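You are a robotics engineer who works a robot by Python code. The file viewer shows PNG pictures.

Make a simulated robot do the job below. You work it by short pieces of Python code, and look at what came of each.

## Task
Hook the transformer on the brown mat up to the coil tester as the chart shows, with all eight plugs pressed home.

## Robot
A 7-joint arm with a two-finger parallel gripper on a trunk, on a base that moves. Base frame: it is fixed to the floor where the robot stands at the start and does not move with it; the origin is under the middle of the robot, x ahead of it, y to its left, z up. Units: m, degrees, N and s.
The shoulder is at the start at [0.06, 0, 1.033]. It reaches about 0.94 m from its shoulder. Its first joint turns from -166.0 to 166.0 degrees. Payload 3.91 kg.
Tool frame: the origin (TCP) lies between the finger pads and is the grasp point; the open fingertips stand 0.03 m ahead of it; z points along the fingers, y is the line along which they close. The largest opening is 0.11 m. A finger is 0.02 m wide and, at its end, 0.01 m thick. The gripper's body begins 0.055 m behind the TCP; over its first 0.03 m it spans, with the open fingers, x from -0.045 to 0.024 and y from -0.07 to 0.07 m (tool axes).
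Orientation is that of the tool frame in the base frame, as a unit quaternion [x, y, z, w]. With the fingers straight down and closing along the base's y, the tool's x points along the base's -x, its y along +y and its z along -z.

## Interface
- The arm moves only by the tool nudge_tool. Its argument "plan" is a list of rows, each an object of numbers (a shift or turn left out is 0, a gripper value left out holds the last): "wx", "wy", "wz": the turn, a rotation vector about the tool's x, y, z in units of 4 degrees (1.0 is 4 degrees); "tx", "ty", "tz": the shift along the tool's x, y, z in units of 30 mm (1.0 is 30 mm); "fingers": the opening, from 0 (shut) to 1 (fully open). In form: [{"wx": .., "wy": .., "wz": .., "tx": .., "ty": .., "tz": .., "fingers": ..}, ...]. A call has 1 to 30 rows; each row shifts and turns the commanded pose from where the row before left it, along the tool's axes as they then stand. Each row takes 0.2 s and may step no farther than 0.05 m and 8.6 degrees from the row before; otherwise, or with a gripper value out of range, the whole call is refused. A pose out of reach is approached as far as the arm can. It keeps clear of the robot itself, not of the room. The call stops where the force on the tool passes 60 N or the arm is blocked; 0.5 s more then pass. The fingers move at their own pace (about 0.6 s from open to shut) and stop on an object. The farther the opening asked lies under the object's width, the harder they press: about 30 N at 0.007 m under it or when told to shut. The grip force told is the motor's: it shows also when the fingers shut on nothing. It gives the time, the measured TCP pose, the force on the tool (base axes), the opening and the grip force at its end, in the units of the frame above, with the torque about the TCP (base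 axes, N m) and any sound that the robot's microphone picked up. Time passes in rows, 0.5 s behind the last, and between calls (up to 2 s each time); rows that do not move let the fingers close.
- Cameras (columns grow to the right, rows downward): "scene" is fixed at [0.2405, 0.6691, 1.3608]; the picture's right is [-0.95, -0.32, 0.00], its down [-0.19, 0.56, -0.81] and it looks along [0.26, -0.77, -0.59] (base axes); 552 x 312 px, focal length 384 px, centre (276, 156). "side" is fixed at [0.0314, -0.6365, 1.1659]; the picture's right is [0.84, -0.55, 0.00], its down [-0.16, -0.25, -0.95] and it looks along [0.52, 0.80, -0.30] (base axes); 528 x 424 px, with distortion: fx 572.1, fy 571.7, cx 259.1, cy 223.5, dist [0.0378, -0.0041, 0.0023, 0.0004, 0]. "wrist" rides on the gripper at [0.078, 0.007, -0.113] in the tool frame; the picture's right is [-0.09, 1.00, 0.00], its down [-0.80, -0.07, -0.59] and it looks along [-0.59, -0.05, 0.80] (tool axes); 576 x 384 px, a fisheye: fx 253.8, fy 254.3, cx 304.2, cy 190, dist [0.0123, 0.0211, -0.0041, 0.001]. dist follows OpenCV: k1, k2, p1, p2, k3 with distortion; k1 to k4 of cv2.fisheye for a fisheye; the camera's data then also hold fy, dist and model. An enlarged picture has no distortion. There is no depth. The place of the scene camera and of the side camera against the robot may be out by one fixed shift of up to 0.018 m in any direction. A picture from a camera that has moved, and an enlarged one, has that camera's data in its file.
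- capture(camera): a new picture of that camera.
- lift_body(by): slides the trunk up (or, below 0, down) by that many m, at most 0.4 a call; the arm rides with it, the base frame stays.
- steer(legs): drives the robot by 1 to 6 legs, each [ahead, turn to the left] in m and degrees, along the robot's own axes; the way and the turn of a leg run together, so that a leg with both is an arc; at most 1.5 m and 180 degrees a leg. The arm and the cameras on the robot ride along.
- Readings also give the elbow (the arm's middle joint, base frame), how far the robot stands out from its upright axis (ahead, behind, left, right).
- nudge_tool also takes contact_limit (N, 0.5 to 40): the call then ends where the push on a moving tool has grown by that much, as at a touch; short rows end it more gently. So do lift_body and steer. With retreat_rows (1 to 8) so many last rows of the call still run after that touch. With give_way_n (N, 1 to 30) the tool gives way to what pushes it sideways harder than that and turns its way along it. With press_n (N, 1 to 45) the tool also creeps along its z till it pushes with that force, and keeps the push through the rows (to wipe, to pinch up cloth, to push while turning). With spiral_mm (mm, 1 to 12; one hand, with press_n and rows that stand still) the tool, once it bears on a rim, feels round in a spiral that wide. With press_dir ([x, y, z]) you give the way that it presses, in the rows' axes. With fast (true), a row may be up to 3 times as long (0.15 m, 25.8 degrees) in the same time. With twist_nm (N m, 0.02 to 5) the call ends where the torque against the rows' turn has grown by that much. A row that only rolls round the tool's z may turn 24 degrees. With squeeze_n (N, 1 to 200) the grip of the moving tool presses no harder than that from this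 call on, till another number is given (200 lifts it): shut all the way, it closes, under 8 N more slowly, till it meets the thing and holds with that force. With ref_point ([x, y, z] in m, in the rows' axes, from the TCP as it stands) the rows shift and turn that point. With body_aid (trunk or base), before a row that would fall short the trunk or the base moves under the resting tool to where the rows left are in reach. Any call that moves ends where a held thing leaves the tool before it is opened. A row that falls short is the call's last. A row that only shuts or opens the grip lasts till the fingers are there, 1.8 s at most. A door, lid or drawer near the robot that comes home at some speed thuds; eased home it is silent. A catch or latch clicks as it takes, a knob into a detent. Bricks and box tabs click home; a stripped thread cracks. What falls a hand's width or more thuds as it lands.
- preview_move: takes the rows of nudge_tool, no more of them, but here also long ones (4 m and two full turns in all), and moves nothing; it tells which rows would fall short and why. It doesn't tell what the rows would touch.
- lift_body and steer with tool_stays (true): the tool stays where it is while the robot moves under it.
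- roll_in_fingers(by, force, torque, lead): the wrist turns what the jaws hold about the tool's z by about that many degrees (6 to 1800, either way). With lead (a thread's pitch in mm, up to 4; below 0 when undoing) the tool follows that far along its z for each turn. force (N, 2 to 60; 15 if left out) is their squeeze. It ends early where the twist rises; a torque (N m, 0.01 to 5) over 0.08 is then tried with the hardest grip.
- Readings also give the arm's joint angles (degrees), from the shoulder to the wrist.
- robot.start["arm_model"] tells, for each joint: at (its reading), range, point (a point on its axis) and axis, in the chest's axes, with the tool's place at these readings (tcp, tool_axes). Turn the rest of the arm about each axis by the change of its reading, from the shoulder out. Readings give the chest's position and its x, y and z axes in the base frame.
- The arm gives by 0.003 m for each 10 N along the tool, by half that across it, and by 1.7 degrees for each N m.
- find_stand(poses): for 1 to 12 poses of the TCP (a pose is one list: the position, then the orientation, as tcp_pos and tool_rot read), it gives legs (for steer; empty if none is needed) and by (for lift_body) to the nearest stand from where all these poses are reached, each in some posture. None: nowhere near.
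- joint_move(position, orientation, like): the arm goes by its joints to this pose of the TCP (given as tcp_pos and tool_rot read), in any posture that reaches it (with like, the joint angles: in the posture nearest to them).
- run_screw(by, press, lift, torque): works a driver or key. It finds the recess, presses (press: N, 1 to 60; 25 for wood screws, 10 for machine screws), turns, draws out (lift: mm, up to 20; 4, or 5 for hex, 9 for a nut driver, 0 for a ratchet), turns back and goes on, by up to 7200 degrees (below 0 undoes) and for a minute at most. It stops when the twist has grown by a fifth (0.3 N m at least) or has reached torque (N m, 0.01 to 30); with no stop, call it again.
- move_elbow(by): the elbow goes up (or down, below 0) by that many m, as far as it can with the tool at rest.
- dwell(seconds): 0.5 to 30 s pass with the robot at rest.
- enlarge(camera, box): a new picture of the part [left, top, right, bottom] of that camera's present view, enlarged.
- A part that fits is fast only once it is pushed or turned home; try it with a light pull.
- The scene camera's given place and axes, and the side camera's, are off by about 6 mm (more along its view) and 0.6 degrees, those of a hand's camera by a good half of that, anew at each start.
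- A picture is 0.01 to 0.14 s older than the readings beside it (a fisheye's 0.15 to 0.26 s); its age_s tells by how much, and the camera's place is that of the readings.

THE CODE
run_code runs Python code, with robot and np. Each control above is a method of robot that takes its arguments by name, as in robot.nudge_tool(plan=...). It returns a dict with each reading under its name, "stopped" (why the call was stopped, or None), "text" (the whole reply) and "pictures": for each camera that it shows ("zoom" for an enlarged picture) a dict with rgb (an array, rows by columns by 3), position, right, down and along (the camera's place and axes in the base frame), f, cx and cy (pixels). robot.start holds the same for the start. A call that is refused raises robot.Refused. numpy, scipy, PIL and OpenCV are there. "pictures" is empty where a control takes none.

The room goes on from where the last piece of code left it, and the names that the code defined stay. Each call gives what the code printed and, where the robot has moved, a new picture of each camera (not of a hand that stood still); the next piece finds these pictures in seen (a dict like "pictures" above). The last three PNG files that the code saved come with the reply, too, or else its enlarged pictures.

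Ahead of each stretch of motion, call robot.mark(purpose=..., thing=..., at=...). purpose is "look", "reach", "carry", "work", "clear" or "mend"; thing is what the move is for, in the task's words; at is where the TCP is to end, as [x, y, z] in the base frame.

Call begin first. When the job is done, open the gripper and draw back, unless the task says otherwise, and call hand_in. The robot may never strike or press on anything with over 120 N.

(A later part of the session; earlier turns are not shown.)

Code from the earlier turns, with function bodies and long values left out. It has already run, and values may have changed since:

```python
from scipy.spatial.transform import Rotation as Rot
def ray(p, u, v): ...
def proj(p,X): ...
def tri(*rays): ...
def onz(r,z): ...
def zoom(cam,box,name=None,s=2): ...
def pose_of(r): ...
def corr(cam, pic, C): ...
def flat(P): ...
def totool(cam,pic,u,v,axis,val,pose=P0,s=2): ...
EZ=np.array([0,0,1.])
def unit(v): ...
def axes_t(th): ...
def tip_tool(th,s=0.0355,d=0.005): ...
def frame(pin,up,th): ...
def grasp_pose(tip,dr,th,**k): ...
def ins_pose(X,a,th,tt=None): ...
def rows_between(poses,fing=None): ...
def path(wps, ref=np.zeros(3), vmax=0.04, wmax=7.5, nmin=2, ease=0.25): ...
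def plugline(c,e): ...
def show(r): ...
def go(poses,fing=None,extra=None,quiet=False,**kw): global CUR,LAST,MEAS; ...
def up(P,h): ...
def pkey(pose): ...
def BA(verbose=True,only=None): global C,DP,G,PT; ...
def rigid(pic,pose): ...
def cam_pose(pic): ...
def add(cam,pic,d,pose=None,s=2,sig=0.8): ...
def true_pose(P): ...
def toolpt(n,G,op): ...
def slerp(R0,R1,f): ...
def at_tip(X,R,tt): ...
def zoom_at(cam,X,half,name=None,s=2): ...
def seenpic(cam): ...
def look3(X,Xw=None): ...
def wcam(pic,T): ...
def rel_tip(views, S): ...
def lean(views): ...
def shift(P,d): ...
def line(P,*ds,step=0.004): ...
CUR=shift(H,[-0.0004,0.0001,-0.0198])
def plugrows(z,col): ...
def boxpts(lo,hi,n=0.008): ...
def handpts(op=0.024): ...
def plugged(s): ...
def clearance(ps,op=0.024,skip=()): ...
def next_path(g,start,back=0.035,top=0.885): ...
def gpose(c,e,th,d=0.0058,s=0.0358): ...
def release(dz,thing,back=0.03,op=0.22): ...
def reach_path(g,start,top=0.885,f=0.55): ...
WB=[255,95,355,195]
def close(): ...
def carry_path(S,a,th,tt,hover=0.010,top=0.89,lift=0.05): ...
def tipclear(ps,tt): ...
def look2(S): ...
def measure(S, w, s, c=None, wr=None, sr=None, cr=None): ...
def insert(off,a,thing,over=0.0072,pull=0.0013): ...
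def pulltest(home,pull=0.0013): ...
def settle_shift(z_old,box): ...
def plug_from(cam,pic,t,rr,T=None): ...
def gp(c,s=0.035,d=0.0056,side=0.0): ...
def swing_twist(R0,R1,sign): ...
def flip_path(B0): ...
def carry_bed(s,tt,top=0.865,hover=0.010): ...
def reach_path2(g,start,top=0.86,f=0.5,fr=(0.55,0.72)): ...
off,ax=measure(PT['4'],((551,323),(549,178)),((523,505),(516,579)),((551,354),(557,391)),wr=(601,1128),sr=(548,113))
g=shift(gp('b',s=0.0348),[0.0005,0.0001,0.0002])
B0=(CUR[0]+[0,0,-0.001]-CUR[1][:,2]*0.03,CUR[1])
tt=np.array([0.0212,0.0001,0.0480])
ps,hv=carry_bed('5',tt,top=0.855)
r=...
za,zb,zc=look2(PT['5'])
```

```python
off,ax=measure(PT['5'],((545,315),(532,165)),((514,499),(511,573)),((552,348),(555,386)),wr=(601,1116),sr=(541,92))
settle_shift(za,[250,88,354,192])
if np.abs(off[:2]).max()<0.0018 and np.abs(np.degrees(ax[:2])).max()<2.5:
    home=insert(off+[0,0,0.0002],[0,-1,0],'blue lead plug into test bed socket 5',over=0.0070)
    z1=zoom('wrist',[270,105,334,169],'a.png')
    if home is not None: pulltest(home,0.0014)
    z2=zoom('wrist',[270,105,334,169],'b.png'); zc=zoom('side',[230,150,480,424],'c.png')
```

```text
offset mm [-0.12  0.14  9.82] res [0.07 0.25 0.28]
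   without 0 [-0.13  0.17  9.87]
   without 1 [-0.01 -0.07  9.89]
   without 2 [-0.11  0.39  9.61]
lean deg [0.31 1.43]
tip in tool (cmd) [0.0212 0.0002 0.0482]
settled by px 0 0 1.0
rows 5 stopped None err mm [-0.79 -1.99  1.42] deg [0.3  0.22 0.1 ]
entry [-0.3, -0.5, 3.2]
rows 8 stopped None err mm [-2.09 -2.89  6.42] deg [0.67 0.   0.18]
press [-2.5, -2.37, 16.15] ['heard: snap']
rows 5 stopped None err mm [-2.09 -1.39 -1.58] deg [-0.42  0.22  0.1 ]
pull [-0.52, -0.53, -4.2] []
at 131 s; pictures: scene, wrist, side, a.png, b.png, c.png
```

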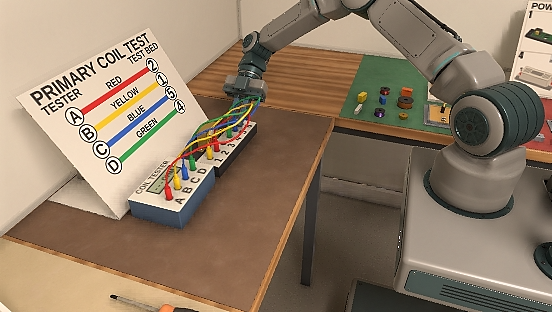

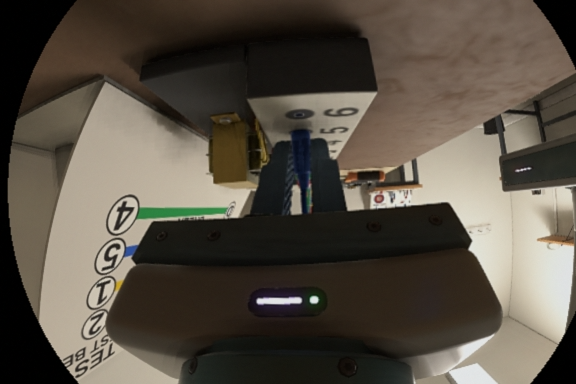

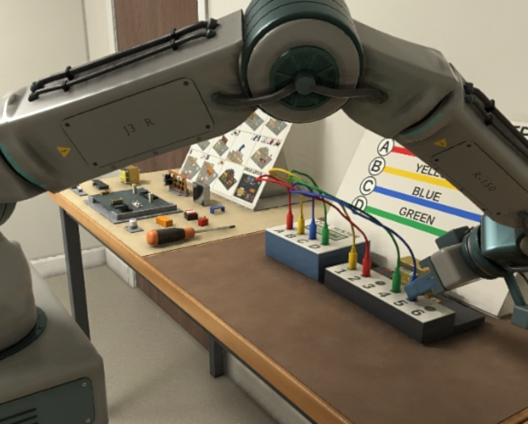

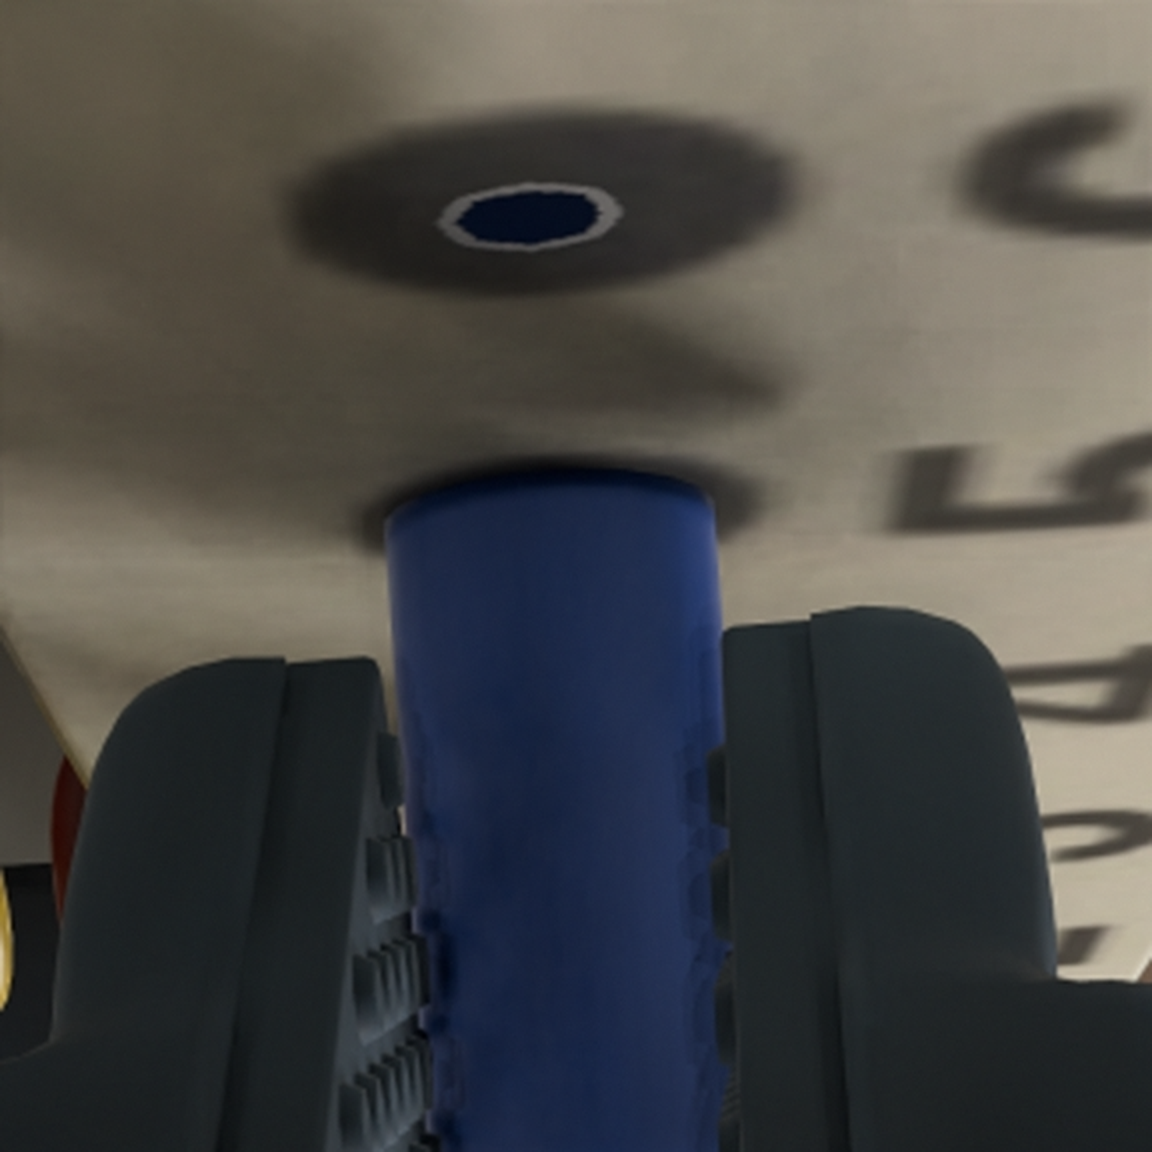

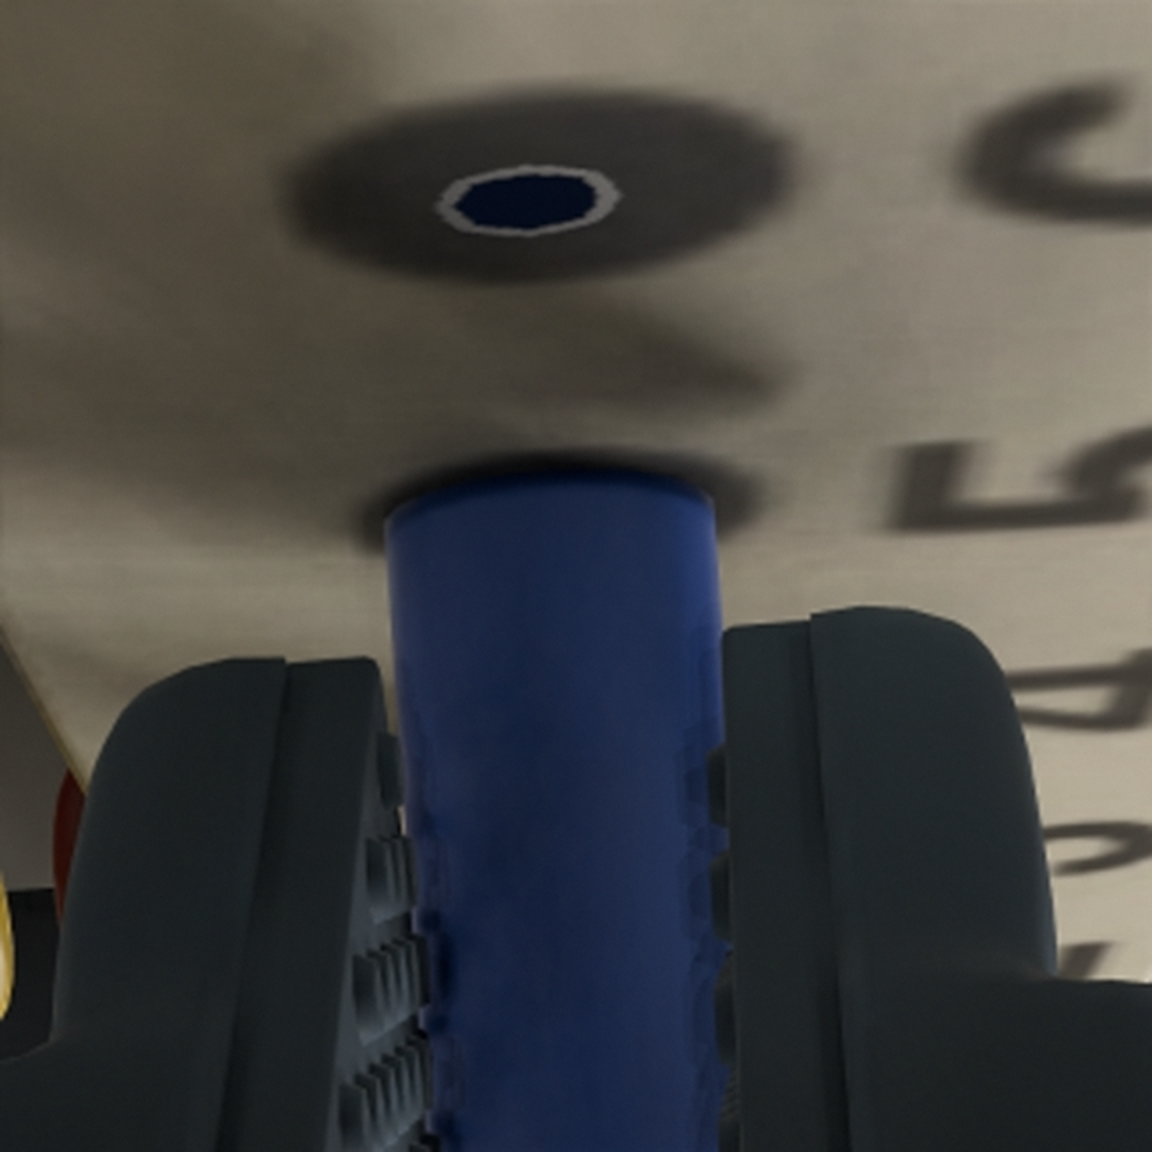

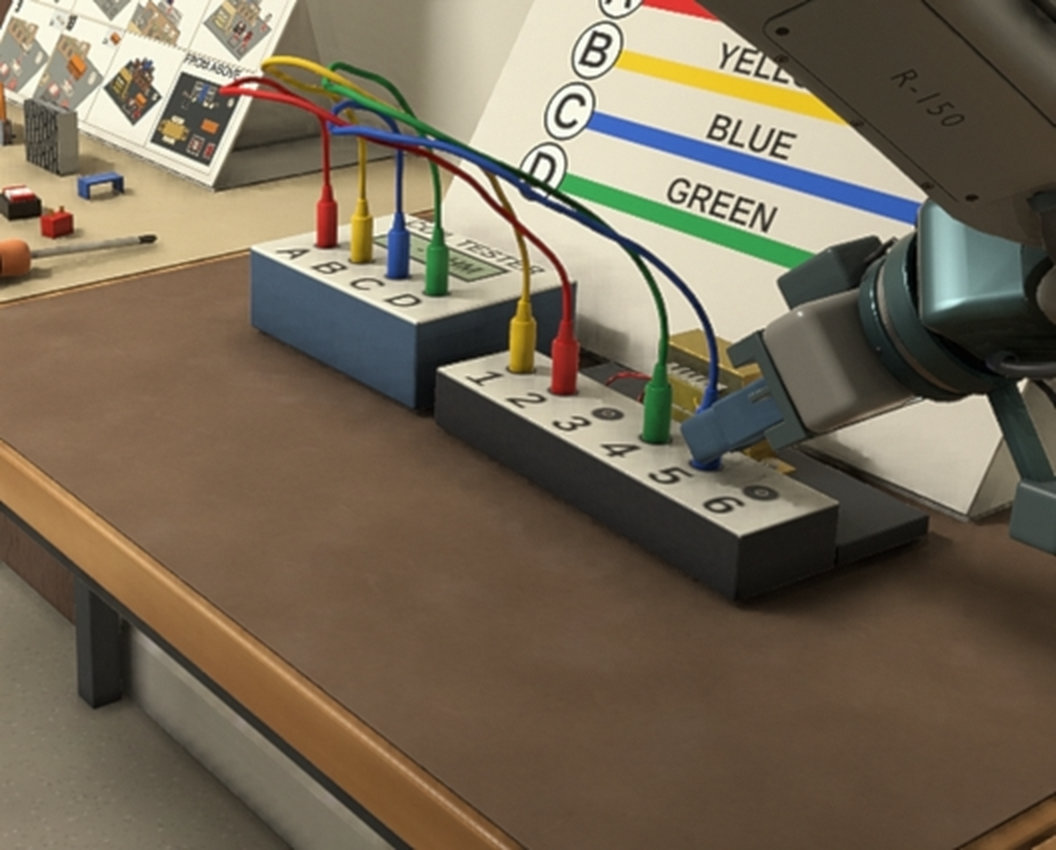

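```python
plugged('5')
N=shift(CUR,[0,0,-0.0017]); B=(N[0]-N[1][:,2]*0.035,N[1])
E=(np.array([0.52,-0.26,1.0]),Rot.from_rotvec([np.radians(-25),0,0]).as_matrix()@N[1])
tail=path([N,B,E],vmax=0.03,wmax=6,ease=0.3)
ps=[CUR,N]+tail
fing=[None,0.22]+[0.22 if np.linalg.norm(p-N[0])<0.05 else 1.0 for p,R in tail[1:]]
print(len(ps),E[1][:,2]); clearance(tail[:5]); clearance([t for t in tail if np.linalg.norm(t[0]-N[0])>=0.05],0.11)
print(robot.preview_move(plan=rows_between(ps))['text'])
robot.mark(purpose='clear',thing='blue lead plug in socket 5',at=[float(x) for x in E[0]])
r=go(ps,fing=fing)
za=zoom('side',[270,195,365,265],'a.png'); zb=zoom('side',[335,235,445,325],'b.png'); zc=zoom('scene',[20,20,290,235],'c.png')
```

```text
14 [ 0.      0.4226 -0.9063]
{('fing', 'bed'): (np.float64(5.4), 0), ('fing', 'xf'): (np.float64(19.7), 0), ('fing', 'bobbin'): (np.float64(24.3), 0), ('fing', 'plug4'): (np.float64(21.0), 0), ('fing', 'plug5'): (np.float64(4.8), 0)}
{}
every row is in reach
t: 134.1
tcp_pos: [0.5189, -0.2611, 1.0002]
tool_rot: [-0.69, 0.692, 0.152, 0.152]
wrist_force: [-0.4, -0.2, 0.3]
ft_torque: [-0.03, -0.03, -0.02]
opening: 0.1098
finger_force: 0.1
joint angles: [51.9, 37.1, 22.8, 83.4, 7.7, 75.2, -124.5]
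elbow: [0.2305, -0.1943, 1.316]
joints allow a turn about the tool's z of: [330.0, -100.0]
trunk travel left (down, up): [-0.478, 0.132]
robot x, y, heading: [0.0001, 0.0008, 0.1]
stands out: [0.59, 0.25, 0.258, 0.412]
chest position: [-0.0007, -0.0002, 1.0325]
chest axes: [[1.0, 0.0, 0.0001], [0.0, 1.0, -0.0002], [-0.0001, 0.0002, 1.0]]
rows 13 stopped None err mm [-1.1 -1.1  0.2] deg [-0.19  0.04 -0.16]
at 134 s; pictures: scene, wrist, side, a.png, b.png, c.png
```

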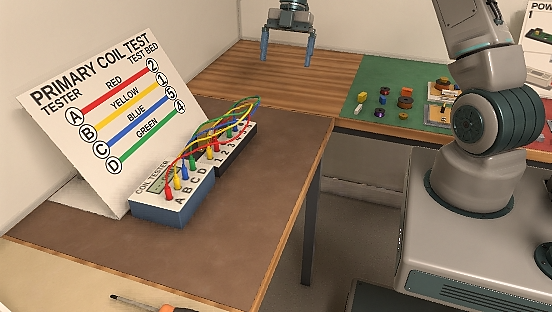

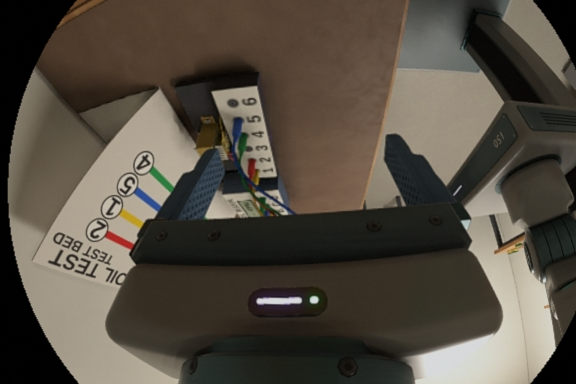

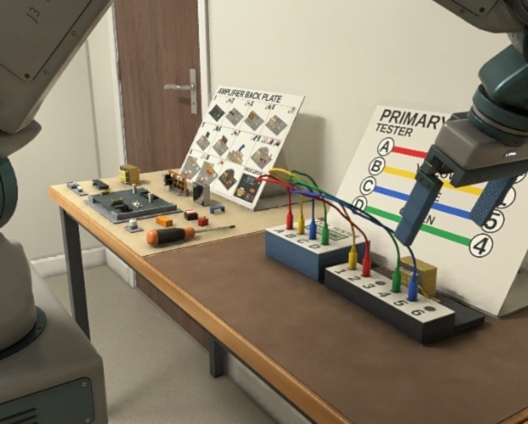

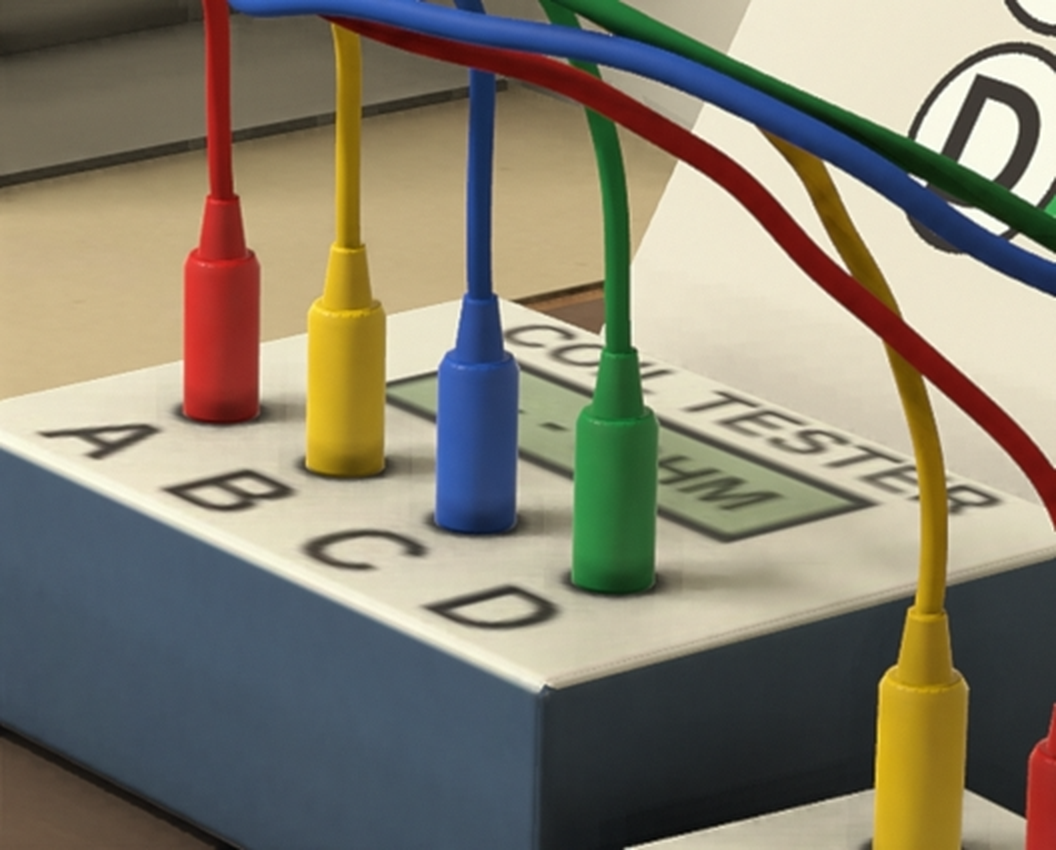

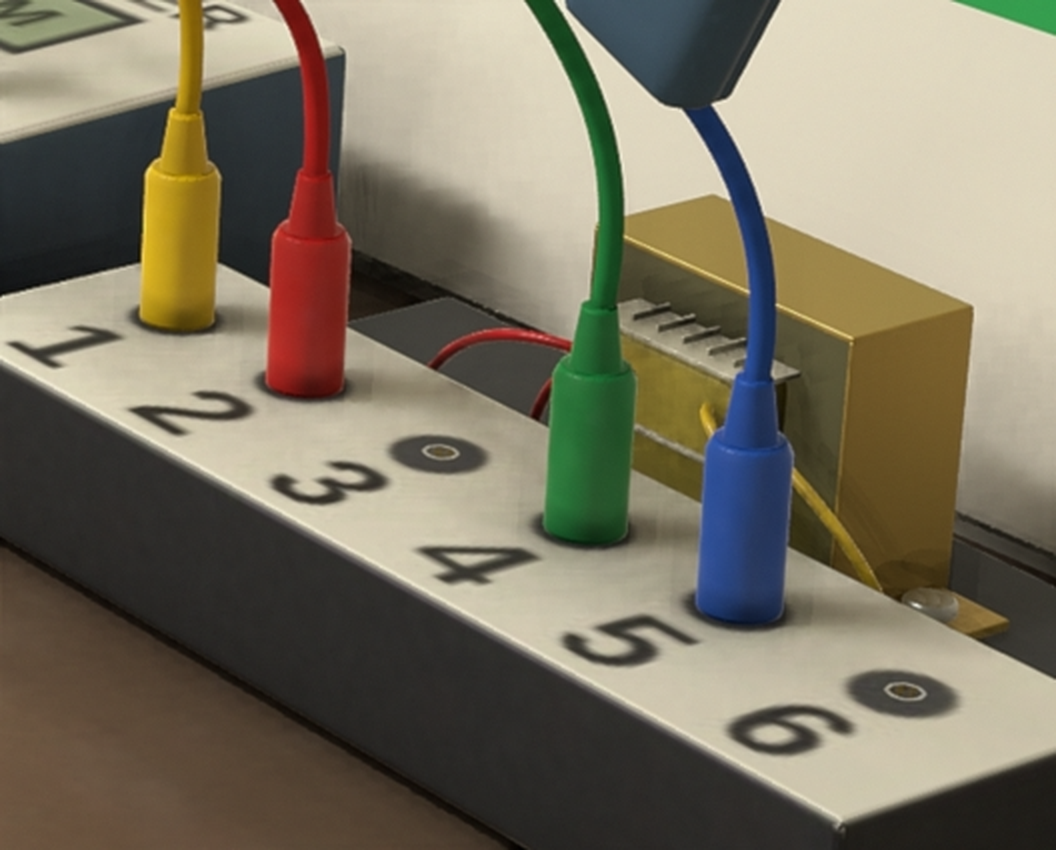

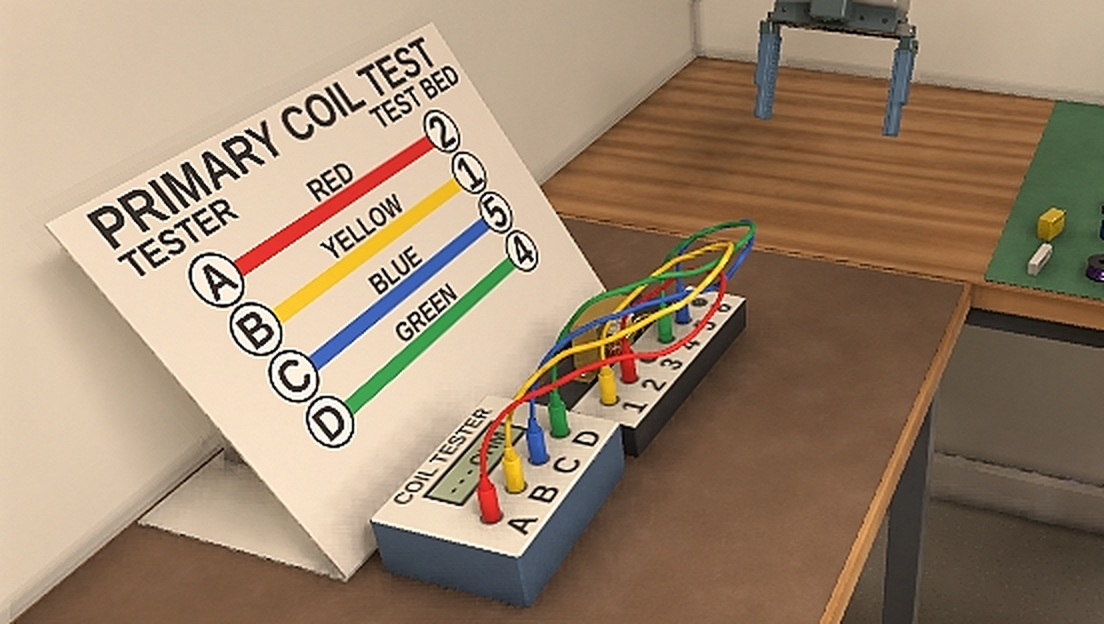

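```python
for pic,d in ((za,{'A':(221,198),'B':(347,248),'C':(480,298),'D':(619,353)}),(zb,{'1':(186,112),'2':(315,174),'4':(602,306),'5':(757,381)})):
    q=corr('side',pic,C)
    for s,(u,v) in d.items():
        X,e=tri(ray(q,u/2,v/2),(PT[s],EZ)); print(s,'top above panel mm',round((X[2]-PT[s][2])*1000,1),'off axis mm',round(sum(e)*1000,1))
print('relief end to tip on the mat',[round(np.linalg.norm(PT[c+e+'t']-PT[c+e+'r'])*1000,1) for c in 'rygb' for e in 'PM'])
```

```text
A top above panel mm 37.3 off axis mm 0.4
B top above panel mm 37.0 off axis mm 0.4
C top above panel mm 37.2 off axis mm 0.2
D top above panel mm 37.0 off axis mm 0.2
1 top above panel mm 37.7 off axis mm 0.0
2 top above panel mm 37.4 off axis mm 0.1
4 top above panel mm 37.6 off axis mm 0.0
5 top above panel mm 37.2 off axis mm 0.3
relief end to tip on the mat [np.float64(51.2), np.float64(51.8), np.float64(52.0), np.float64(51.8), np.float64(51.2), np.float64(51.7), np.float64(52.2), np.float64(52.0)]
at 134 s; pictures: none, as the robot has not moved
```

Request:
hand_in()

```text
Handed in.
```

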